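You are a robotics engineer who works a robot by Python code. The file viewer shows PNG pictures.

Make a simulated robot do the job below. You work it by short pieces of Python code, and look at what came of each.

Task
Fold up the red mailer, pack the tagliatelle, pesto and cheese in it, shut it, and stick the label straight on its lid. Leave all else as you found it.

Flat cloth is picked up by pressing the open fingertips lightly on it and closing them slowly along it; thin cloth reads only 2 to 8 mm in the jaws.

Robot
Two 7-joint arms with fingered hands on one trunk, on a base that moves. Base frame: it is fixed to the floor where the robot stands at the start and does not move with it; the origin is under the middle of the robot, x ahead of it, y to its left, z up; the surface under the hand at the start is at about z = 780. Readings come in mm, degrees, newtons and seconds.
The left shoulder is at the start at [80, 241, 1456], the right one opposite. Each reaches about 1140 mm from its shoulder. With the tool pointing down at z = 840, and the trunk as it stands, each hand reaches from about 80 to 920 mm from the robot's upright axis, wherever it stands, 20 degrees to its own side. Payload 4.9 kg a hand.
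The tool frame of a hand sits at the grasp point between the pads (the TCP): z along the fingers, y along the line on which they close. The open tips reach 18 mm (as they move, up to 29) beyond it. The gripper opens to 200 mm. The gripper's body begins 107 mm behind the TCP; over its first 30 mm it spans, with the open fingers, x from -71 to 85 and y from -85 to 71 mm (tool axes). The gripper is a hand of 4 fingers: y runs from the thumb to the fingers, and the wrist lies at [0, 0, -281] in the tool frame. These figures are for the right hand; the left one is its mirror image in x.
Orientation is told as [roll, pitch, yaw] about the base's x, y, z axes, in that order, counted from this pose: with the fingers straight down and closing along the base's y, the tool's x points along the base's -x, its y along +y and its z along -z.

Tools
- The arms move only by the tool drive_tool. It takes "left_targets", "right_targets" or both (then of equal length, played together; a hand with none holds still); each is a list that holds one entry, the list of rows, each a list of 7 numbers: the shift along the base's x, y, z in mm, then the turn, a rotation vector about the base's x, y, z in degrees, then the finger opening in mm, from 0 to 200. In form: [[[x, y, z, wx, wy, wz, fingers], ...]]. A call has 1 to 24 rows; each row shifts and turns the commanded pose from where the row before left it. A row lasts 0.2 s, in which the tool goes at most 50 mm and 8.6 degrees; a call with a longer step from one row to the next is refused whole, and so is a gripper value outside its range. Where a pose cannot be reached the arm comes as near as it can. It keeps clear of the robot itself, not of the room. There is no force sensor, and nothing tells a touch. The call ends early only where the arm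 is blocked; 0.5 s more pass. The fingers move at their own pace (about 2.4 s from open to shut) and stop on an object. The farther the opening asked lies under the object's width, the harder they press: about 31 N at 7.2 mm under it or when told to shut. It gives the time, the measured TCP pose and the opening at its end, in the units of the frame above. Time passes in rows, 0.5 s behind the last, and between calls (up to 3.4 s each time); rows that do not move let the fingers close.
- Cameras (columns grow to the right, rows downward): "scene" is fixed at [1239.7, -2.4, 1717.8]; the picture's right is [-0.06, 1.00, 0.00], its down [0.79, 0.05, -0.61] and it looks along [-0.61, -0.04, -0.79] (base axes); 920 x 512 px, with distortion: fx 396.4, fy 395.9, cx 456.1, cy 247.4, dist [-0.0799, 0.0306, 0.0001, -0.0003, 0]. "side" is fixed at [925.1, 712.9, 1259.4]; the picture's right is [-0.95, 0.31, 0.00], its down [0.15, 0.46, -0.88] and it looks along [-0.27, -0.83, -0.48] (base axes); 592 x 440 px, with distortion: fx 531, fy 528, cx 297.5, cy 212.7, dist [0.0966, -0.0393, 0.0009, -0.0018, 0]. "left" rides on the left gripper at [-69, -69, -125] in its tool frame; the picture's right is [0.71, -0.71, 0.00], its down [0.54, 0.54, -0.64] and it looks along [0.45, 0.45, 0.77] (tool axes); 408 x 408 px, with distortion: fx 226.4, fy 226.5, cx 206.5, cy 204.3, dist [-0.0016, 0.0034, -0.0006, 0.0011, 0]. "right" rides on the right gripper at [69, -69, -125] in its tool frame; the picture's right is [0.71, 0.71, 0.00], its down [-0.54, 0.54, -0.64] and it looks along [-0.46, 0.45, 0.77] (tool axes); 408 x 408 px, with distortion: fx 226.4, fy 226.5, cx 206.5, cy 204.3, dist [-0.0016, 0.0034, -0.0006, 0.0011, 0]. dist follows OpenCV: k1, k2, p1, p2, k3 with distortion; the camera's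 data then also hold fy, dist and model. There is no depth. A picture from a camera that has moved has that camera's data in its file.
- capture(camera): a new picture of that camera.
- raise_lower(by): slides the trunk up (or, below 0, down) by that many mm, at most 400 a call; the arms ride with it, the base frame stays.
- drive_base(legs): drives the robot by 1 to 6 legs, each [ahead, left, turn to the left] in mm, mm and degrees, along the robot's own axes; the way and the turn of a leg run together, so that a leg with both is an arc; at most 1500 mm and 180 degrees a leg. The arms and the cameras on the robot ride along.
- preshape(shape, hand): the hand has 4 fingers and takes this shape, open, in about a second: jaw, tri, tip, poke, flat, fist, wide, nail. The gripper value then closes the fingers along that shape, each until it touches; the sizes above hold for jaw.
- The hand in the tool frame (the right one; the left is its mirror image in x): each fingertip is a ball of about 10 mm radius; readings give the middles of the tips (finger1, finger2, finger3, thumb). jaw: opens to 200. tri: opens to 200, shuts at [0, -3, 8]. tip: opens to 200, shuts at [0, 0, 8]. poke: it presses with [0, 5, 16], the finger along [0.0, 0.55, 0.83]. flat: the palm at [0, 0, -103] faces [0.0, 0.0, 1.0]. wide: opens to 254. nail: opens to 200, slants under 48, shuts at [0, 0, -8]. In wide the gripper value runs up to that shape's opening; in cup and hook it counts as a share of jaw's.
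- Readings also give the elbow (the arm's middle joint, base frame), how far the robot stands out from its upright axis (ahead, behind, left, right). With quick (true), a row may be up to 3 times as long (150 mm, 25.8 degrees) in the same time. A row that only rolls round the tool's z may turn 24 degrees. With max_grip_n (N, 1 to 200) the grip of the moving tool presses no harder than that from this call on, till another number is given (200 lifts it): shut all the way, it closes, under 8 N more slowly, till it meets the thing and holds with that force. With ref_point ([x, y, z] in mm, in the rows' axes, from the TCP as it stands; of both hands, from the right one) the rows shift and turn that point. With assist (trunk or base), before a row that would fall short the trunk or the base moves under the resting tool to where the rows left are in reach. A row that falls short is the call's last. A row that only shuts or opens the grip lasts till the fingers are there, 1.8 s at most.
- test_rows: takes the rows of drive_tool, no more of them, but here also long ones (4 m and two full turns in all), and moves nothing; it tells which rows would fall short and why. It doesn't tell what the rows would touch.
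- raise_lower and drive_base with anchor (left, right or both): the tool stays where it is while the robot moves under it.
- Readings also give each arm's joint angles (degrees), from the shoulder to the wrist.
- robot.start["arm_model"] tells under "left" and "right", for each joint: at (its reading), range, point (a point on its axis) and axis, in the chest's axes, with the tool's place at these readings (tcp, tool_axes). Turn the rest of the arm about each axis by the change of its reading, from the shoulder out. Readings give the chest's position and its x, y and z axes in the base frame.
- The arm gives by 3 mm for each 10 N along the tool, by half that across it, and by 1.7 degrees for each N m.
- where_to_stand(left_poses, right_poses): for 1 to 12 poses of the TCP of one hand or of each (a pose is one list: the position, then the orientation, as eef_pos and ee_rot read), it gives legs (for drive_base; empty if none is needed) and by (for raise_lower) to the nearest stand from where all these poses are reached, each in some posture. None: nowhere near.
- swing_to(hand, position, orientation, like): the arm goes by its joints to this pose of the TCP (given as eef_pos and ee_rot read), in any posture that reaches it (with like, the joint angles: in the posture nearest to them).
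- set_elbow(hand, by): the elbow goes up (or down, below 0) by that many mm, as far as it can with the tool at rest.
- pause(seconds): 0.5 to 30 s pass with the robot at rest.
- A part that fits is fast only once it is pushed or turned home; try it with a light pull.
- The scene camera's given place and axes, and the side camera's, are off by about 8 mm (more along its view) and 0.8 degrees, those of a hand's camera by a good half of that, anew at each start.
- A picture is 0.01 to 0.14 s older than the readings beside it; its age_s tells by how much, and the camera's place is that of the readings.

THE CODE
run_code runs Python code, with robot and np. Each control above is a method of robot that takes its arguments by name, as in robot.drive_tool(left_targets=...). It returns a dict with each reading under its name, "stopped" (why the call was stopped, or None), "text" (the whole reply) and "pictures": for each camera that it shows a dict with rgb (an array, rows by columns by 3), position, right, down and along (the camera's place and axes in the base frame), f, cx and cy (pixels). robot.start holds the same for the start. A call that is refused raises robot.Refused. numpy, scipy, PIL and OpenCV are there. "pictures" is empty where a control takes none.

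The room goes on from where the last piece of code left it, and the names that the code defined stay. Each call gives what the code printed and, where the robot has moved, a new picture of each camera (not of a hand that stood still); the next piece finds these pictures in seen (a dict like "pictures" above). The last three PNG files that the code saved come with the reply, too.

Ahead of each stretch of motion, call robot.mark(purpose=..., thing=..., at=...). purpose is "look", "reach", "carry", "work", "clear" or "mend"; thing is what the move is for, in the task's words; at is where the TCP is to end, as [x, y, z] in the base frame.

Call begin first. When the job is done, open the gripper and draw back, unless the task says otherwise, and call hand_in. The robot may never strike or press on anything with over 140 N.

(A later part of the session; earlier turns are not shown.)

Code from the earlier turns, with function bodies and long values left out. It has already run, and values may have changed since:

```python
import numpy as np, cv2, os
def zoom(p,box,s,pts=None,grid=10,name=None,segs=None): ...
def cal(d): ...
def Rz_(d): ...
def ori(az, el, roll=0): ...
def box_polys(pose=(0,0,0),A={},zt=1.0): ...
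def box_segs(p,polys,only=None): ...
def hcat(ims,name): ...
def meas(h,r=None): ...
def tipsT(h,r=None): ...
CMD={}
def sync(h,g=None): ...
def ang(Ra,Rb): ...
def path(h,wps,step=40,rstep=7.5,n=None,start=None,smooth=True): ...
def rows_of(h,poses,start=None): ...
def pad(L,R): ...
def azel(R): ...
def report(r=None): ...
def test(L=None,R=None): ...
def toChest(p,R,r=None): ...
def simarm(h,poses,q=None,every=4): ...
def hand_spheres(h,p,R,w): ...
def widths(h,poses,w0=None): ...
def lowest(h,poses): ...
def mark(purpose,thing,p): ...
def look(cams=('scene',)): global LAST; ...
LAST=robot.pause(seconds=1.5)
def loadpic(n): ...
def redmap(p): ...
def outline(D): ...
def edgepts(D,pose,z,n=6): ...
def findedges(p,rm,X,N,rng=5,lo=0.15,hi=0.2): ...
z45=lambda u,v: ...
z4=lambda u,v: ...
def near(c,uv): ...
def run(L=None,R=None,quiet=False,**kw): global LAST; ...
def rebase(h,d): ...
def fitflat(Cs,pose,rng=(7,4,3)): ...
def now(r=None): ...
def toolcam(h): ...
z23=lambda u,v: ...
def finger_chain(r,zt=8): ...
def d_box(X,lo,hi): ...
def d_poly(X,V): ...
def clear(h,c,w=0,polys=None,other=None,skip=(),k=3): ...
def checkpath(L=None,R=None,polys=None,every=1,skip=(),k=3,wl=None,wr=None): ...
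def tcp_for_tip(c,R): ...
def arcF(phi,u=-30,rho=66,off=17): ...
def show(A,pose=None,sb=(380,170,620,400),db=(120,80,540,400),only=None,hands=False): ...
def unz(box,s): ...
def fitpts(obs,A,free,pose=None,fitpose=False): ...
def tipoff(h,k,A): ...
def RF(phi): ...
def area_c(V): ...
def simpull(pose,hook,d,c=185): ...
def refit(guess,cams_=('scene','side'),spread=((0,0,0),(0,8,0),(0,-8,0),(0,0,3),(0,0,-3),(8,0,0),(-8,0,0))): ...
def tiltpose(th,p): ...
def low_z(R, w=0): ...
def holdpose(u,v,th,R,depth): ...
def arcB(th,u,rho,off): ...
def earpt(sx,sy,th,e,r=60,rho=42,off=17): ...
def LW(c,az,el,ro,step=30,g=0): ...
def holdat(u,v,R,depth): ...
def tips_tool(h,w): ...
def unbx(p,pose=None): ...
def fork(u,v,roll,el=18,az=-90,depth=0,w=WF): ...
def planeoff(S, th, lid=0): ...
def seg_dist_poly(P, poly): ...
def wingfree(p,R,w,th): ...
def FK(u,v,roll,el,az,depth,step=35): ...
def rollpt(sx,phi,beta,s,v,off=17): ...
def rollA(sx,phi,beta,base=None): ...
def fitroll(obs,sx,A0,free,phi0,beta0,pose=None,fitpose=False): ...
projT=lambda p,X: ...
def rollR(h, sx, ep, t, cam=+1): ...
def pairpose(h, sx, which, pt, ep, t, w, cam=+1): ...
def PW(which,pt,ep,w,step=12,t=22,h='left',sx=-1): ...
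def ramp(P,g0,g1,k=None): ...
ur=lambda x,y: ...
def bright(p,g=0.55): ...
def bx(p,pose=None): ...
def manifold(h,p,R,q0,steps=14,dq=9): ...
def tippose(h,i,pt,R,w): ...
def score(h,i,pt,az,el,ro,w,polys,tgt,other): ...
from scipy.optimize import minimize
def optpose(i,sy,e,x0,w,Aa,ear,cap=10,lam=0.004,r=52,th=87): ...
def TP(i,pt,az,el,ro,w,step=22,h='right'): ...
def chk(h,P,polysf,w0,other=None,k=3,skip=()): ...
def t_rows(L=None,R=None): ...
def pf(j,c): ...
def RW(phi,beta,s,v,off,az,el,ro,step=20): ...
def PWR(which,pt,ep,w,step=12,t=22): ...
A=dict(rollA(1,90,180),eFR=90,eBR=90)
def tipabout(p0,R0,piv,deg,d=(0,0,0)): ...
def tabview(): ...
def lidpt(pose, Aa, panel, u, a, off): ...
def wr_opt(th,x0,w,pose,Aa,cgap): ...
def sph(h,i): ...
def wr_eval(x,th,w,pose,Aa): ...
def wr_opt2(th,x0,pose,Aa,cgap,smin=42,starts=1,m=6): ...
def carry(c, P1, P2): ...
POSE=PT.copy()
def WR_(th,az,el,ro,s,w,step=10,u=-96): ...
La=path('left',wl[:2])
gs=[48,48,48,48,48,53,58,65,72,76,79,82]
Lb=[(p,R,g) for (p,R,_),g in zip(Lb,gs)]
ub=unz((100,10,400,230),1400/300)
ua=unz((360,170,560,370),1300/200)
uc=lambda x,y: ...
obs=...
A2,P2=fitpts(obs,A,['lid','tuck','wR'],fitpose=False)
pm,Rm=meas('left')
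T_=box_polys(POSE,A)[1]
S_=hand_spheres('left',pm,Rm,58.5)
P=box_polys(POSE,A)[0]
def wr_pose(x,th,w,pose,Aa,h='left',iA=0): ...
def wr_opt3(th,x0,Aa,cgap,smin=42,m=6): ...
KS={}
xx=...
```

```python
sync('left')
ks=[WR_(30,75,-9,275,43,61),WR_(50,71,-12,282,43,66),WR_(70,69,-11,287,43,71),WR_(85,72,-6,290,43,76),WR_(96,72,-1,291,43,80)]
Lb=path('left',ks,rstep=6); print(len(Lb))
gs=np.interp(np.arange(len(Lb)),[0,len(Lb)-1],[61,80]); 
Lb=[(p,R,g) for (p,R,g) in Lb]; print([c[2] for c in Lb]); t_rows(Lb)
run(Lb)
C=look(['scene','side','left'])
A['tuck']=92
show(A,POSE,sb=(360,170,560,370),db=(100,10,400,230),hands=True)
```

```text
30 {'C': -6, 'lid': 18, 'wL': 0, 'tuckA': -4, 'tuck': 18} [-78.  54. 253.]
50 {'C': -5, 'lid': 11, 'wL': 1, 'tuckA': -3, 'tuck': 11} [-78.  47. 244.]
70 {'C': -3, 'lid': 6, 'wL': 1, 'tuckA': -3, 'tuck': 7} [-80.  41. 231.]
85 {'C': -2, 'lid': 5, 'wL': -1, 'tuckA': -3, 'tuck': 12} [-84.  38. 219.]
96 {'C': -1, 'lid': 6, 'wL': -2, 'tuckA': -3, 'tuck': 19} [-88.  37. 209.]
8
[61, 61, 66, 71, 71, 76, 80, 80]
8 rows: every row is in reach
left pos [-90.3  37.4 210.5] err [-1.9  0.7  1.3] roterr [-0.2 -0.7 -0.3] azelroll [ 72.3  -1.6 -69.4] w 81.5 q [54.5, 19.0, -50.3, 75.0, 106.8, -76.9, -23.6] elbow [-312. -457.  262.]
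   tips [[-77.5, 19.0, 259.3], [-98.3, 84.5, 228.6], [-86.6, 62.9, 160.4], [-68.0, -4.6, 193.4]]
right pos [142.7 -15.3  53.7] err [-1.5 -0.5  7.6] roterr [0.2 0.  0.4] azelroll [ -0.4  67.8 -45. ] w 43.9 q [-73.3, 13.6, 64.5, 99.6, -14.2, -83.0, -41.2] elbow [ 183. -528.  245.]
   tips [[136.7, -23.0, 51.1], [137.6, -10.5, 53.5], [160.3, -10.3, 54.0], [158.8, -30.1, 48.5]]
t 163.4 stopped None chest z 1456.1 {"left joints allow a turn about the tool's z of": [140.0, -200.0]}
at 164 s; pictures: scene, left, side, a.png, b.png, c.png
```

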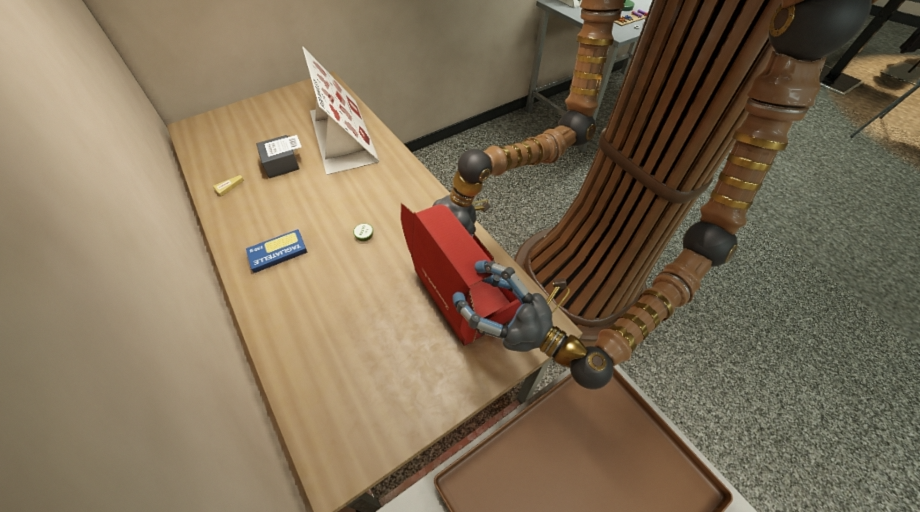

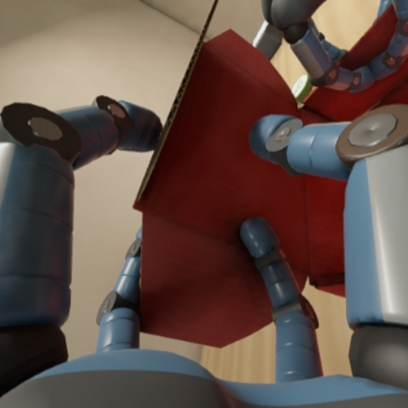

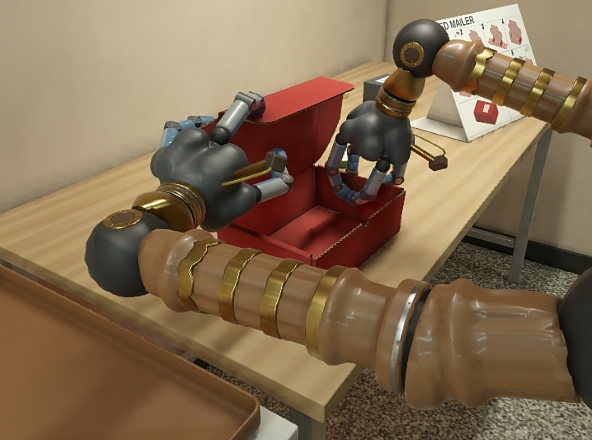

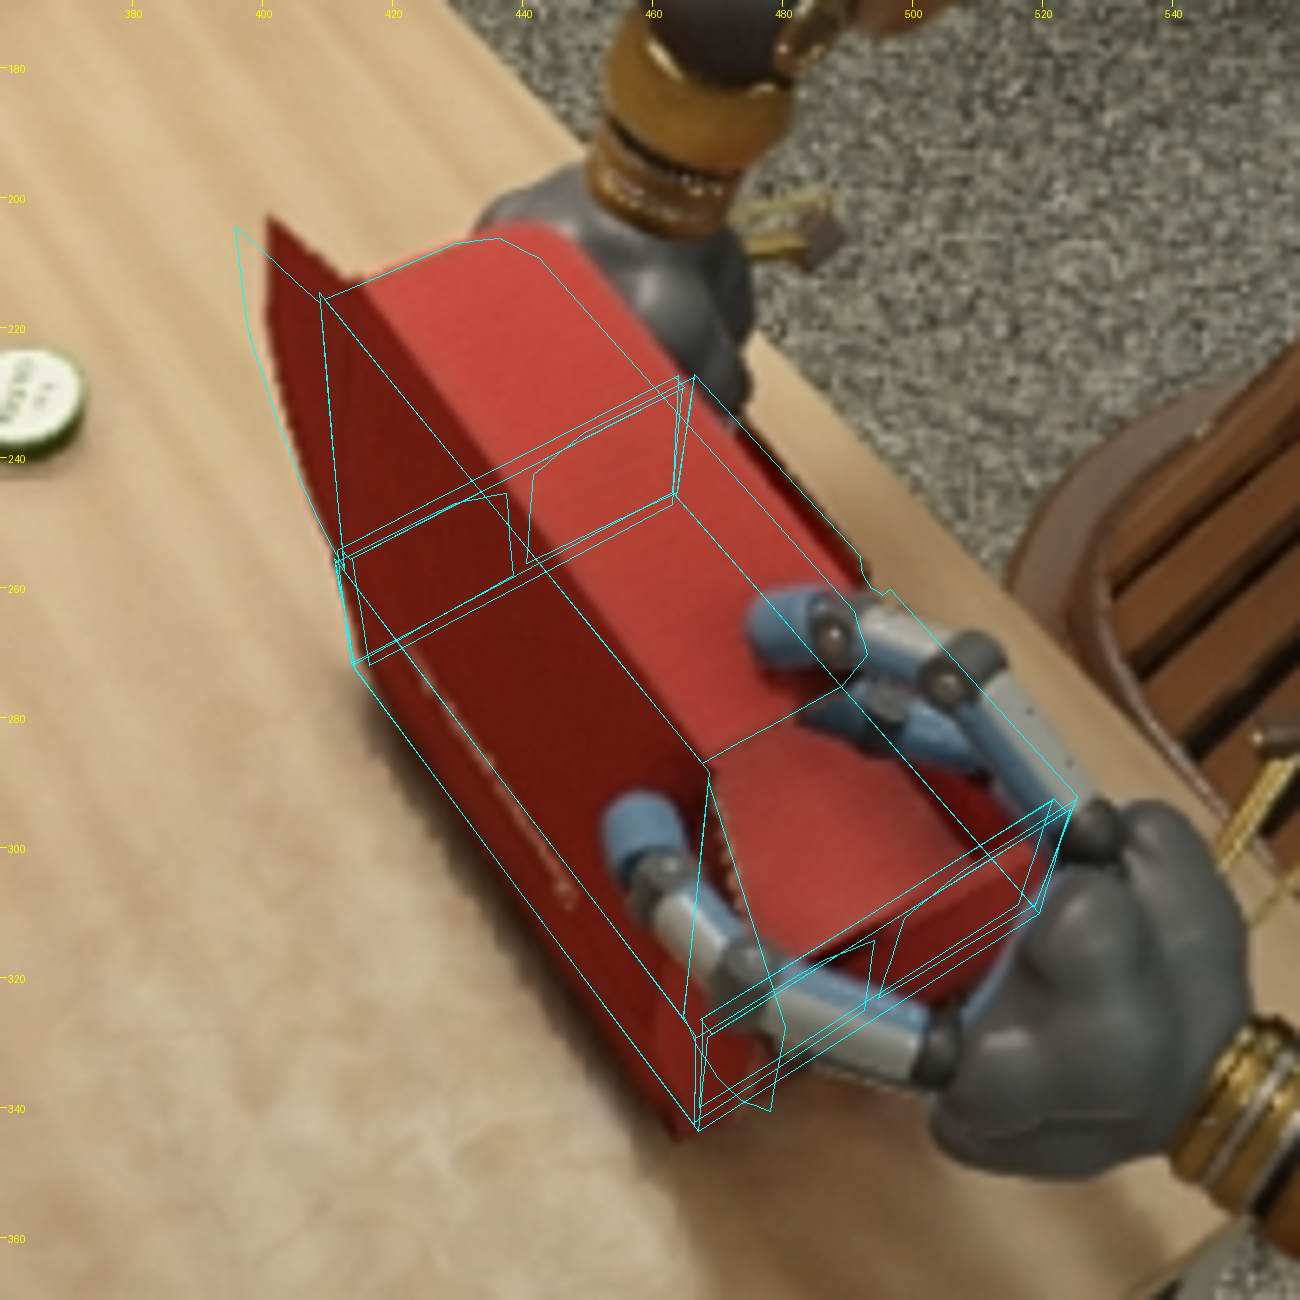

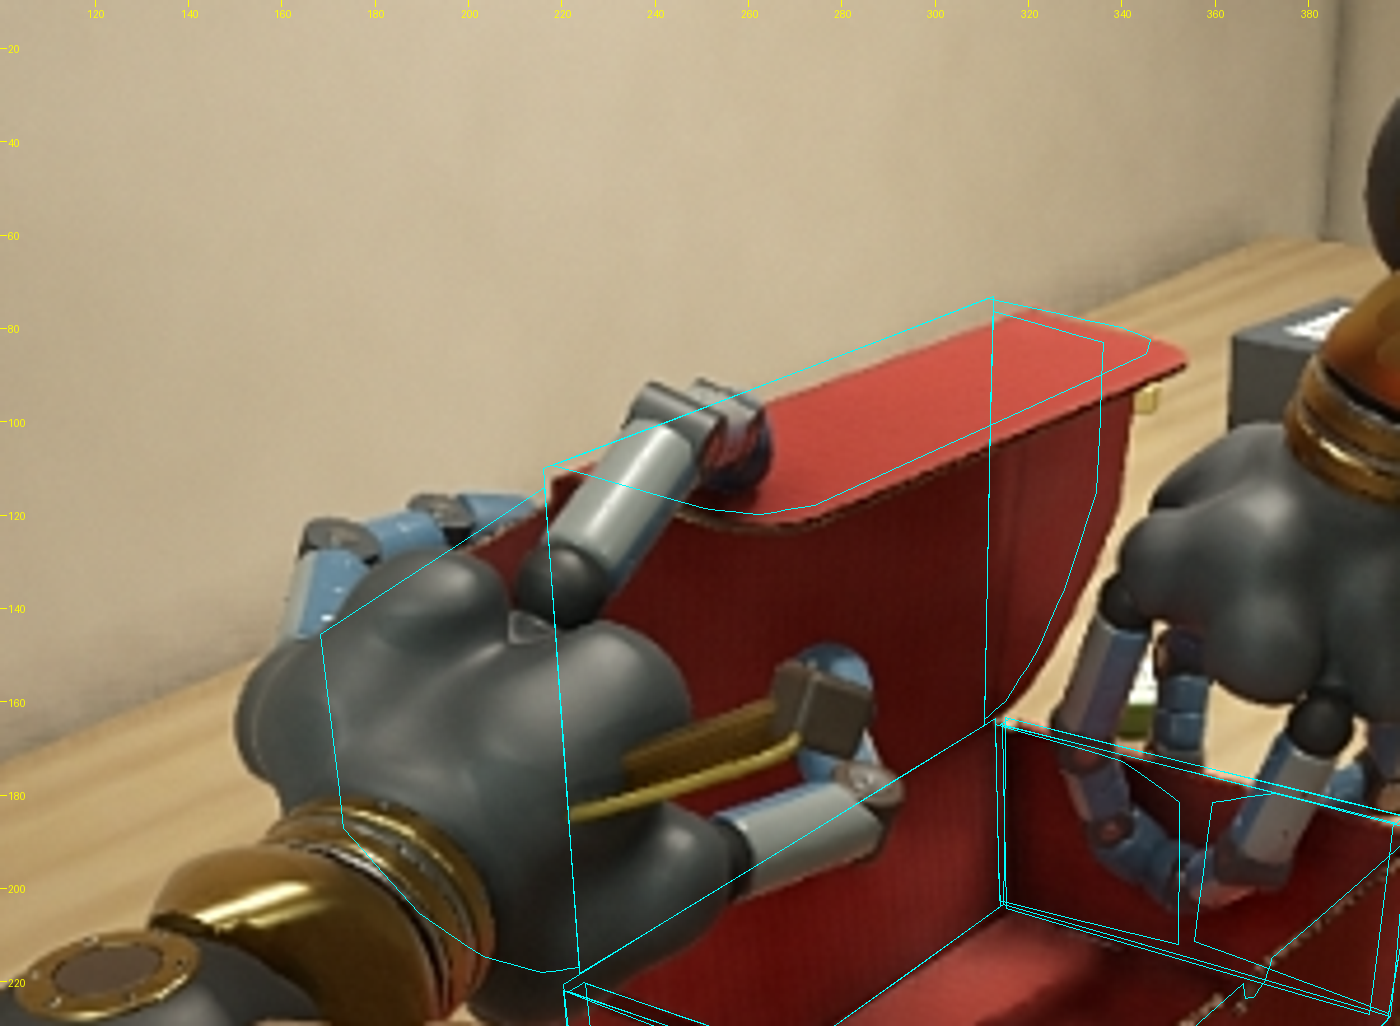

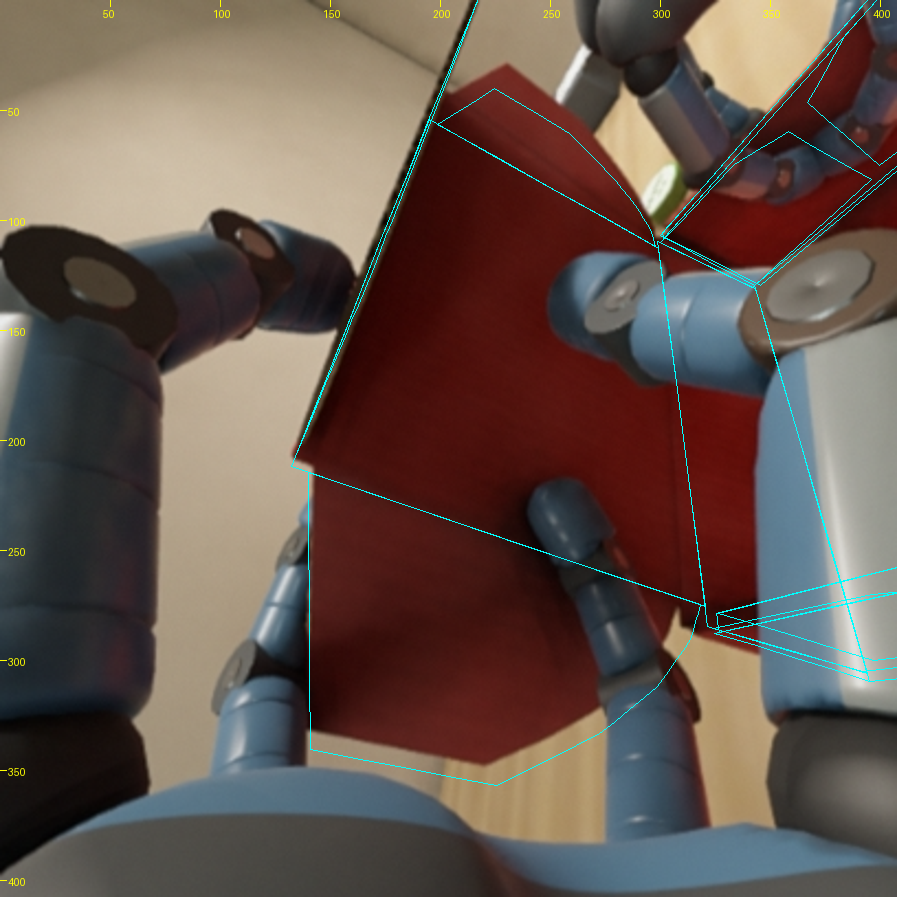

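```python
obs=[('side','lid',(121,337.5),ub(1030,310)),('side','lid',(-121,337.5),ub(552,478)),('side','R',(215.5,86),ub(1008,720)),
     ('scene','lid',(121,337.5),ua(352,276)),('scene','wR',(196,305),ua(268,214)),('scene','base',(-132,86),ua(680,1141)),('scene','base',(132,86),ua(353,662)),
     ('left','lid',(-121,337.5),uc(293,458)),('left','wR',(196,305),uc(507,64)),('left','wL',(-196,245),uc(484,765)),('left','wL',(-196,305),uc(309,730)),('left','lid',(-121,171),uc(680,610)),
     ('side','tuck',(106,411),ub(1186,360)),('scene','tuck',(106,411),ua(530,222))]
A2,P2=fitpts(obs,A,['lid','tuck','wR','wL'],fitpose=True)
A.update(A2); POSE=np.array(P2); print(POSE)
```

```text
{'lid': 7.8, 'tuck': 88.5, 'wR': 3.0, 'wL': -18.3} [ 18.5 -14.8  -2.7] [-0.2 -1.6  0.8 -1.4  0.6 -0.8 -0.2 -0.1 -0.1 -0.6 -1.4  0.1 -0.4 -0.4  1.6 -0.2 -0.3 -0.1 -2.3  0.5 -1.1  0.9  0.6 -2.8 -0.6 -0.5  2.6  2.2]
[ 18.5 -14.8  -2.7]
at 164 s; pictures: none, as the robot has not moved
```

```python
def wingpt(sx,w,a,d,off=12,Aa=None,pose=None):
    n='wL' if sx<0 else 'wR'; T_=box_polys(POSE if pose is None else pose,dict(A if Aa is None else Aa,**{n:w}))[1][n]
    return (T_@[sx*(121+d),169.5+a,-off,1])[:3]
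def wing_eval(h,i,sx,w,x,op,Aa,other=None):
    az,el,ro,a,d=x; R=ori(az-POSE[2],el,ro); p=tippose(h,i,wingpt(sx,w,a,d,11,Aa),R,op); n='wL' if sx<0 else 'wR'
    S_=hand_spheres(h,p,R,op); P=box_polys(POSE,dict(Aa,**{n:w}))[0]; o={}
    for k in('lid','tuck','B','F','bL','bR','L','R',n):
        dd=d_poly(S_[:,:3],P[k])-S_[:,3]-1
        if k==n: o['link']=dd[sph(h,i)[:12]].min(); dd=np.delete(dd,sph(h,i))
        o[k]=dd.min()
    return o,p,R
def wing_opt(h,i,sx,w,x0,op,Aa,m=12):
    def f(x):
        o=wing_eval(h,i,sx,w,x,op,Aa)[0]
        return sum(max(0,(2 if k=='link' else m)-v)**2 for k,v in o.items())+0.02*np.sum((x-x0)**2*[1,1,.5,3,6])
    s=minimize(f,x0,method='Nelder-Mead',options=dict(maxfev=500,initial_simplex=x0+np.r_[np.zeros((1,5)),6*np.eye(5)]))
    o,p,R=wing_eval(h,i,sx,w,s.x,op,Aa); print(w,s.x.round(),round(s.fun,1),p.round(),[(k,round(v)) for k,v in sorted(o.items(),key=lambda t:t[1])[:4]]); return s.x
for op in(82,96):
    xx=np.array([82,15,280,82,58.])
    for w,ld in((-18,4),(10,10),(40,12),(65,10),(90,4),(112,-2)): xx=wing_opt('left',1,-1,w,xx,op,dict(A,tuck=40,lid=ld))
```

```text
-18 [ 82.  15. 280.  82.  58.] 0.0 [-154.   57.  161.] [('link', 2), ('wL', 24), ('lid', 31), ('bL', 45)]
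10 [ 82.  15. 280.  82.  58.] 0.0 [-163.   21.  159.] [('link', 9), ('wL', 30), ('lid', 48), ('bL', 51)]
40 [ 82.  15. 280.  82.  58.] 0.0 [-157.  -12.  154.] [('link', 13), ('wL', 23), ('bL', 42), ('L', 42)]
65 [ 82.  15. 280.  82.  58.] 0.0 [-141.  -28.  152.] [('link', 14), ('wL', 22), ('L', 26), ('bL', 26)]
90 [ 82.  15. 280.  82.  58.] 0.0 [-117.  -32.  158.] [('link', 12), ('bL', 13), ('L', 13), ('wL', 28)]
112 [ 82.  16. 279.  82.  58.] 0.0 [-95. -24. 165.] [('link', 9), ('bL', 12), ('L', 12), ('lid', 35)]
-18 [ 83.  15. 280.  82.  58.] 0.1 [-155.   50.  160.] [('link', 2), ('wL', 32), ('lid', 36), ('L', 44)]
10 [ 83.  15. 280.  82.  58.] 0.0 [-164.   14.  158.] [('link', 9), ('wL', 38), ('lid', 48), ('bL', 51)]
40 [ 83.  15. 280.  82.  58.] 0.0 [-158.  -18.  153.] [('link', 13), ('wL', 32), ('L', 42), ('bL', 42)]
65 [ 83.  15. 280.  82.  58.] 0.0 [-142.  -35.  151.] [('link', 14), ('bL', 25), ('L', 25), ('wL', 30)]
90 [ 85.  18. 278.  83.  58.] 0.2 [-120.  -38.  160.] [('link', 12), ('bL', 12), ('L', 12), ('wL', 35)]
112 [ 85.  18. 277.  83.  58.] 0.0 [-97. -31. 167.] [('link', 9), ('bL', 12), ('L', 12), ('lid', 35)]
at 164 s; pictures: none, as the robot has not moved
```

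```python
sync('left'); pl_,Rl_,_=CMD['left']
Aq=dict(A,tuck=40,lid=3)
Rk=ori(82-POSE[2],14,276); pk=tippose('left',1,wingpt(-1,-18.3,84,58,21,Aq),Rk,84); print(pk)
wl=[(pl_+[-3,3,18],ori(74,0,287),80,10),(pl_+[-14,9,36],ori(76,1,282),80,12),(pl_+[-52,22,36],ori(80,5,277),84,20),(pk+[0,1,40],Rk,84,22),(pk,Rk,84,20)]
Lp=path('left',wl)
for ld in(-1,3,7):
    P=box_polys(POSE,dict(Aq,lid=ld))[0]; print('lid',ld); chk('left',Lp[2:],P,81)
```

```text
[-149.2   66.2  165.8]
lid -1
0 [-98, 43, 241] 80 [('lid', -5), ('wL', -3), ('tuck', -2)]
1 [-106, 47, 246] 84 [('tuck', 1), ('wL', 4), ('lid', 5)]
2 [-127, 54, 246] 84 [('wL', 9), ('tuck', 9), ('lid', 23)]
3 [-143, 60, 246] 84 [('wL', 12), ('tuck', 22), ('lid', 35)]
4 [-147, 65, 229] 84 [('wL', 2), ('tuck', 24), ('lid', 38)]
5 [-149, 67, 204] 84 [('wL', 3), ('lid', 28), ('tuck', 28)]
6 [-149, 67, 185] 84 [('wL', 4), ('lid', 27), ('tuck', 35)]
7 [-149, 66, 166] 84 [('wL', 4), ('lid', 27), ('bL', 42)]
lid 3
0 [-98, 43, 241] 80 [('tuck', -5), ('wL', 4), ('lid', 5)]
1 [-106, 47, 246] 84 [('tuck', -10), ('lid', 8), ('wL', 8)]
2 [-127, 54, 246] 84 [('tuck', 9), ('wL', 11), ('lid', 18)]
3 [-143, 60, 246] 84 [('wL', 14), ('tuck', 24), ('lid', 32)]
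4 [-147, 65, 229] 84 [('wL', 10), ('tuck', 24), ('lid', 32)]
5 [-149, 67, 204] 84 [('wL', 11), ('lid', 21), ('tuck', 24)]
6 [-149, 67, 185] 84 [('wL', 11), ('lid', 22), ('tuck', 30)]
7 [-149, 66, 166] 84 [('wL', 9), ('lid', 22), ('tuck', 42)]
lid 7
0 [-98, 43, 241] 80 [('tuck', -7), ('lid', 1), ('wL', 2)]
1 [-106, 47, 246] 84 [('lid', 0), ('wL', 0), ('tuck', 2)]
2 [-127, 54, 246] 84 [('wL', 4), ('lid', 14), ('tuck', 15)]
3 [-143, 60, 246] 84 [('wL', 7), ('tuck', 30), ('lid', 31)]
4 [-147, 65, 229] 84 [('wL', 7), ('tuck', 27), ('lid', 30)]
5 [-149, 67, 204] 84 [('wL', 8), ('lid', 18), ('tuck', 22)]
6 [-149, 67, 185] 84 [('wL', 2), ('lid', 18), ('tuck', 27)]
7 [-149, 66, 166] 84 [('wL', 4), ('lid', 19), ('tuck', 39)]
at 164 s; pictures: none, as the robot has not moved
```

```python
pk2=pk+[0,-3,0]
wl=[(pl_+[-3,3,18],ori(74,0,287),80,10),(pl_+[-14,8,36],ori(76,1,282),80,12),(pl_+[-52,20,36],ori(80,5,277),100,20),(pk2+[0,0,40],Rk,100,22),(pk2,Rk,100,20)]
Lp=path('left',wl); print(len(Lp),[c[2] for c in Lp])
Lp=[(p,R,g if j>3 else 80) for j,(p,R,g) in enumerate(Lp)]
pr_,Rr_,_=CMD['right']
Rp=[CMD['right']]*(len(Lp)-3)+[(pr_+[0,0,4],Rr_,30),(pr_+[0,0,9],Rr_,56),(pr_+[0,0,14],Rr_,56)]
mark('clear','red mailer: tuck flap and right side wall',pk2)
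run(Lp,Rp)
C=look(['scene','side','left','right'])
A.update(tuck=40,lid=3)
show(A,POSE,sb=(360,170,560,370),db=(150,10,450,310),hands=True)
```

```text
10 [80, 80, 80, 100, 100, 100, 100, 100, 100, 100]
left pos [-147.    63.5  163.5] err [ 2.2  0.3 -2.3] roterr [ 0.5  0.2 -0.2] azelroll [ 84.7  14.2 -83.5] w 98.6 q [48.6, 36.2, -54.6, 58.1, 105.3, -85.3, -13.7] elbow [-380. -367.  331.]
   tips [[-123.5, 58.5, 218.9], [-143.5, 123.4, 168.1], [-154.1, 69.6, 103.7], [-135.6, 4.6, 155.3]]
right pos [144.4 -14.6  59.5] err [ 0.2  0.2 -0.6] roterr [-0.1  0.   0.1] azelroll [ -0.2  68.1 -45. ] w 56.5 q [-73.2, 13.3, 64.4, 101.0, -13.9, -84.5, -41.3] elbow [ 185. -529.  245.]
   tips [[118.5, -36.3, 42.3], [118.0, 12.5, 62.3], [171.4, 13.7, 62.1], [171.8, -36.9, 40.6]]
t 166.8 stopped None chest z 1455.9 {"left joints allow a turn about the tool's z of": [150.0, -190.0], "right joints allow a turn about the tool's z of": [310.0, -140.0]}
at 167 s; pictures: scene, right, left, side, a.png, b.png, c.png
```

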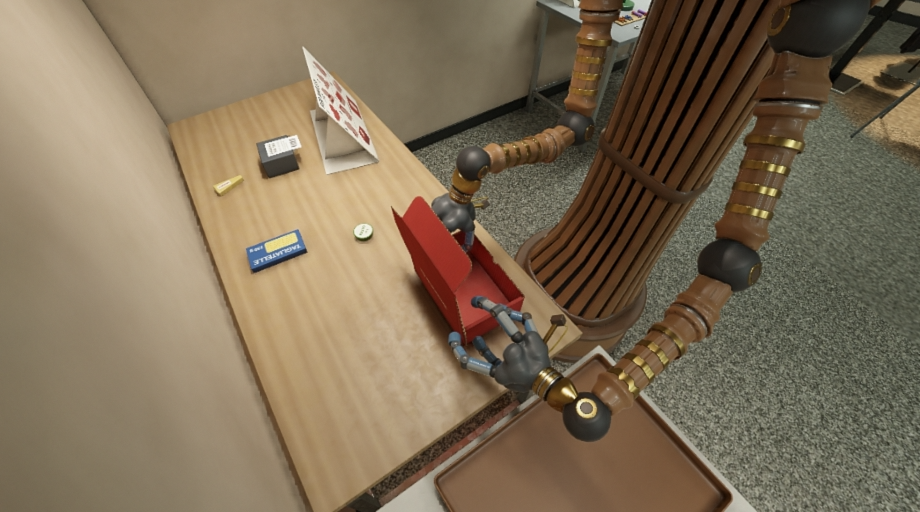

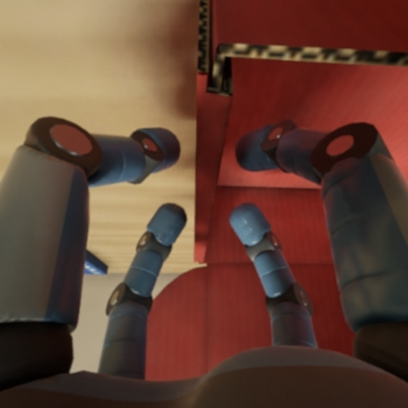

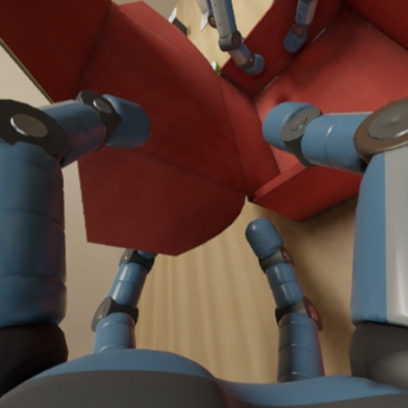

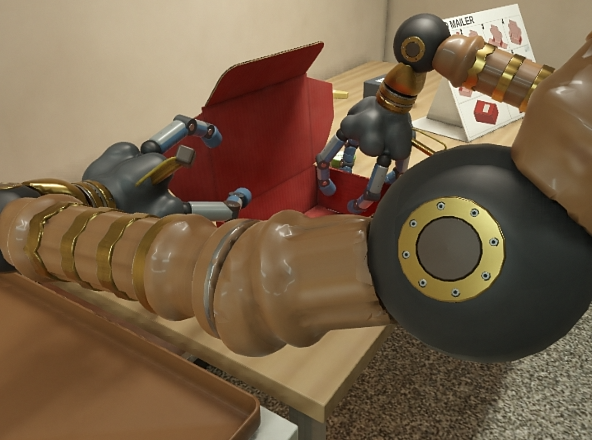

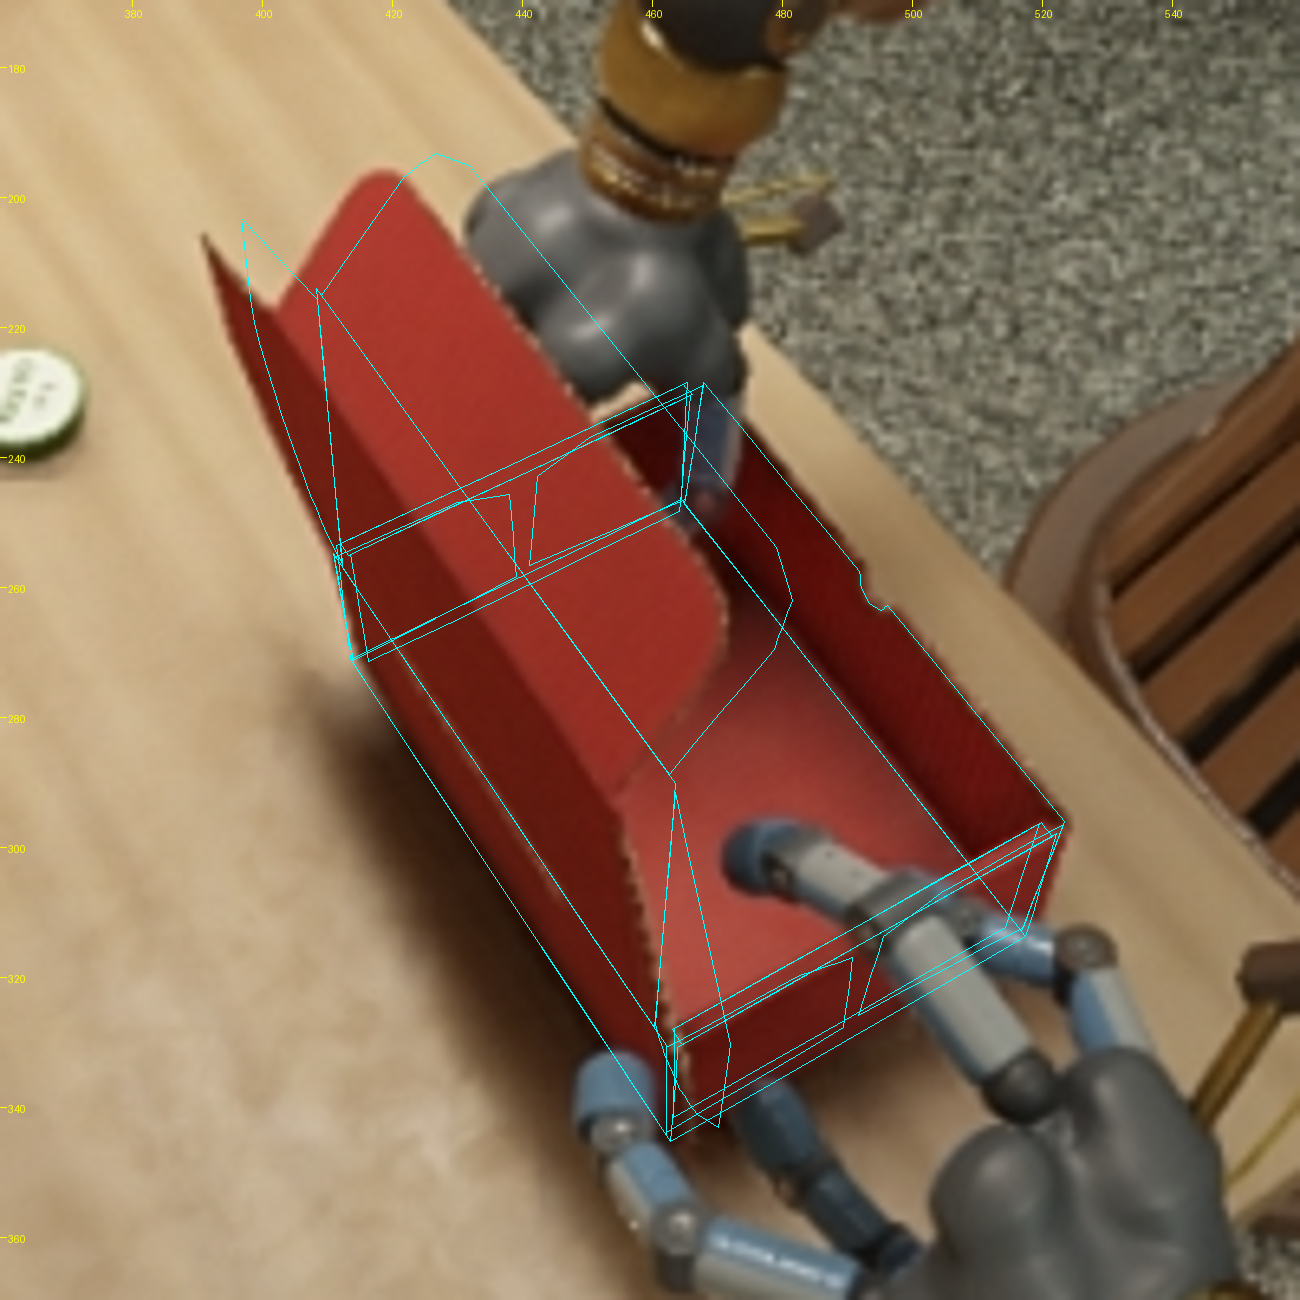

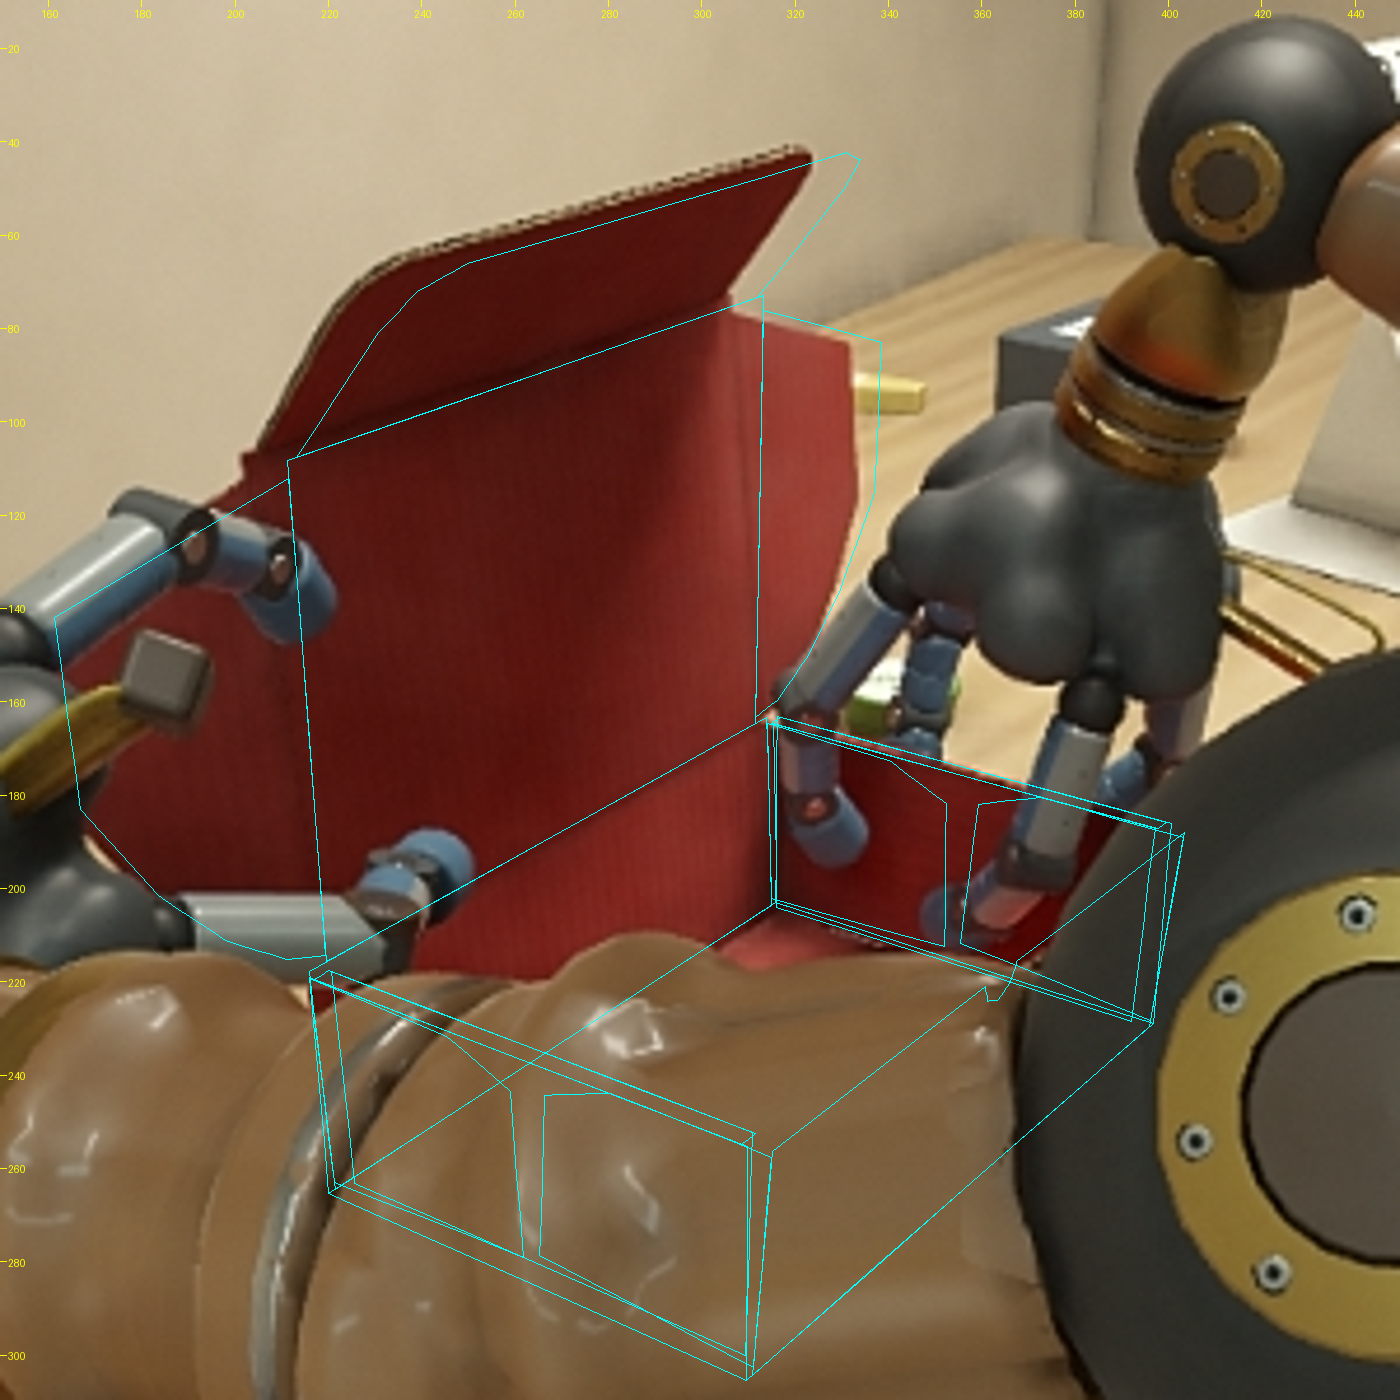

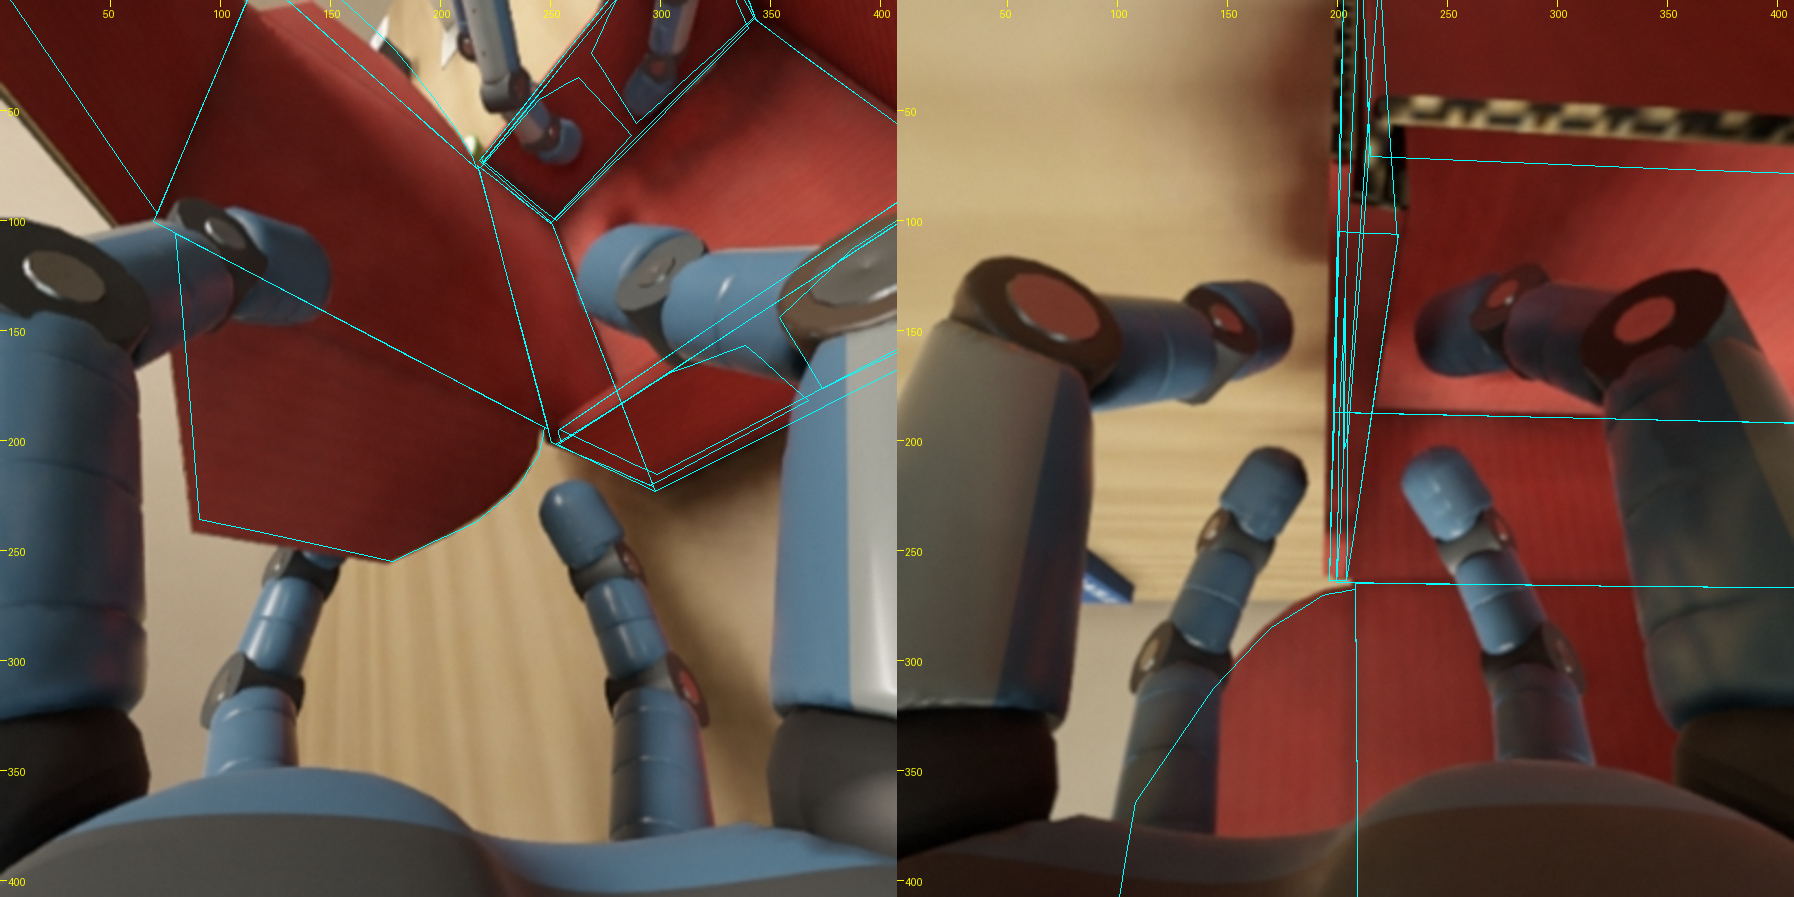

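```python
A.update(lid=-2,tuck=39)
def avgcap(c,n=6):
    ims=[robot.capture(camera=c)['pictures'] for _ in range(n)]
    q=cal(ims[-1])[c]; q=dict(q); q['rgb']=np.mean([i[c]['rgb'].astype(float) for i in ims],0).round().astype(np.uint8); return q
SC=avgcap('scene')
zoom(bright(avgcap('left'),0.5),(210,0,370,110),8,grid=10,name='c.png')
hcat([zoom(SC,(235,215,385,285),9,grid=10)],'a.png')
zoom(SC,(200,125,310,205),12,grid=10,name='b.png')
```

```text
at 167 s; pictures: c.png, a.png, b.png
```

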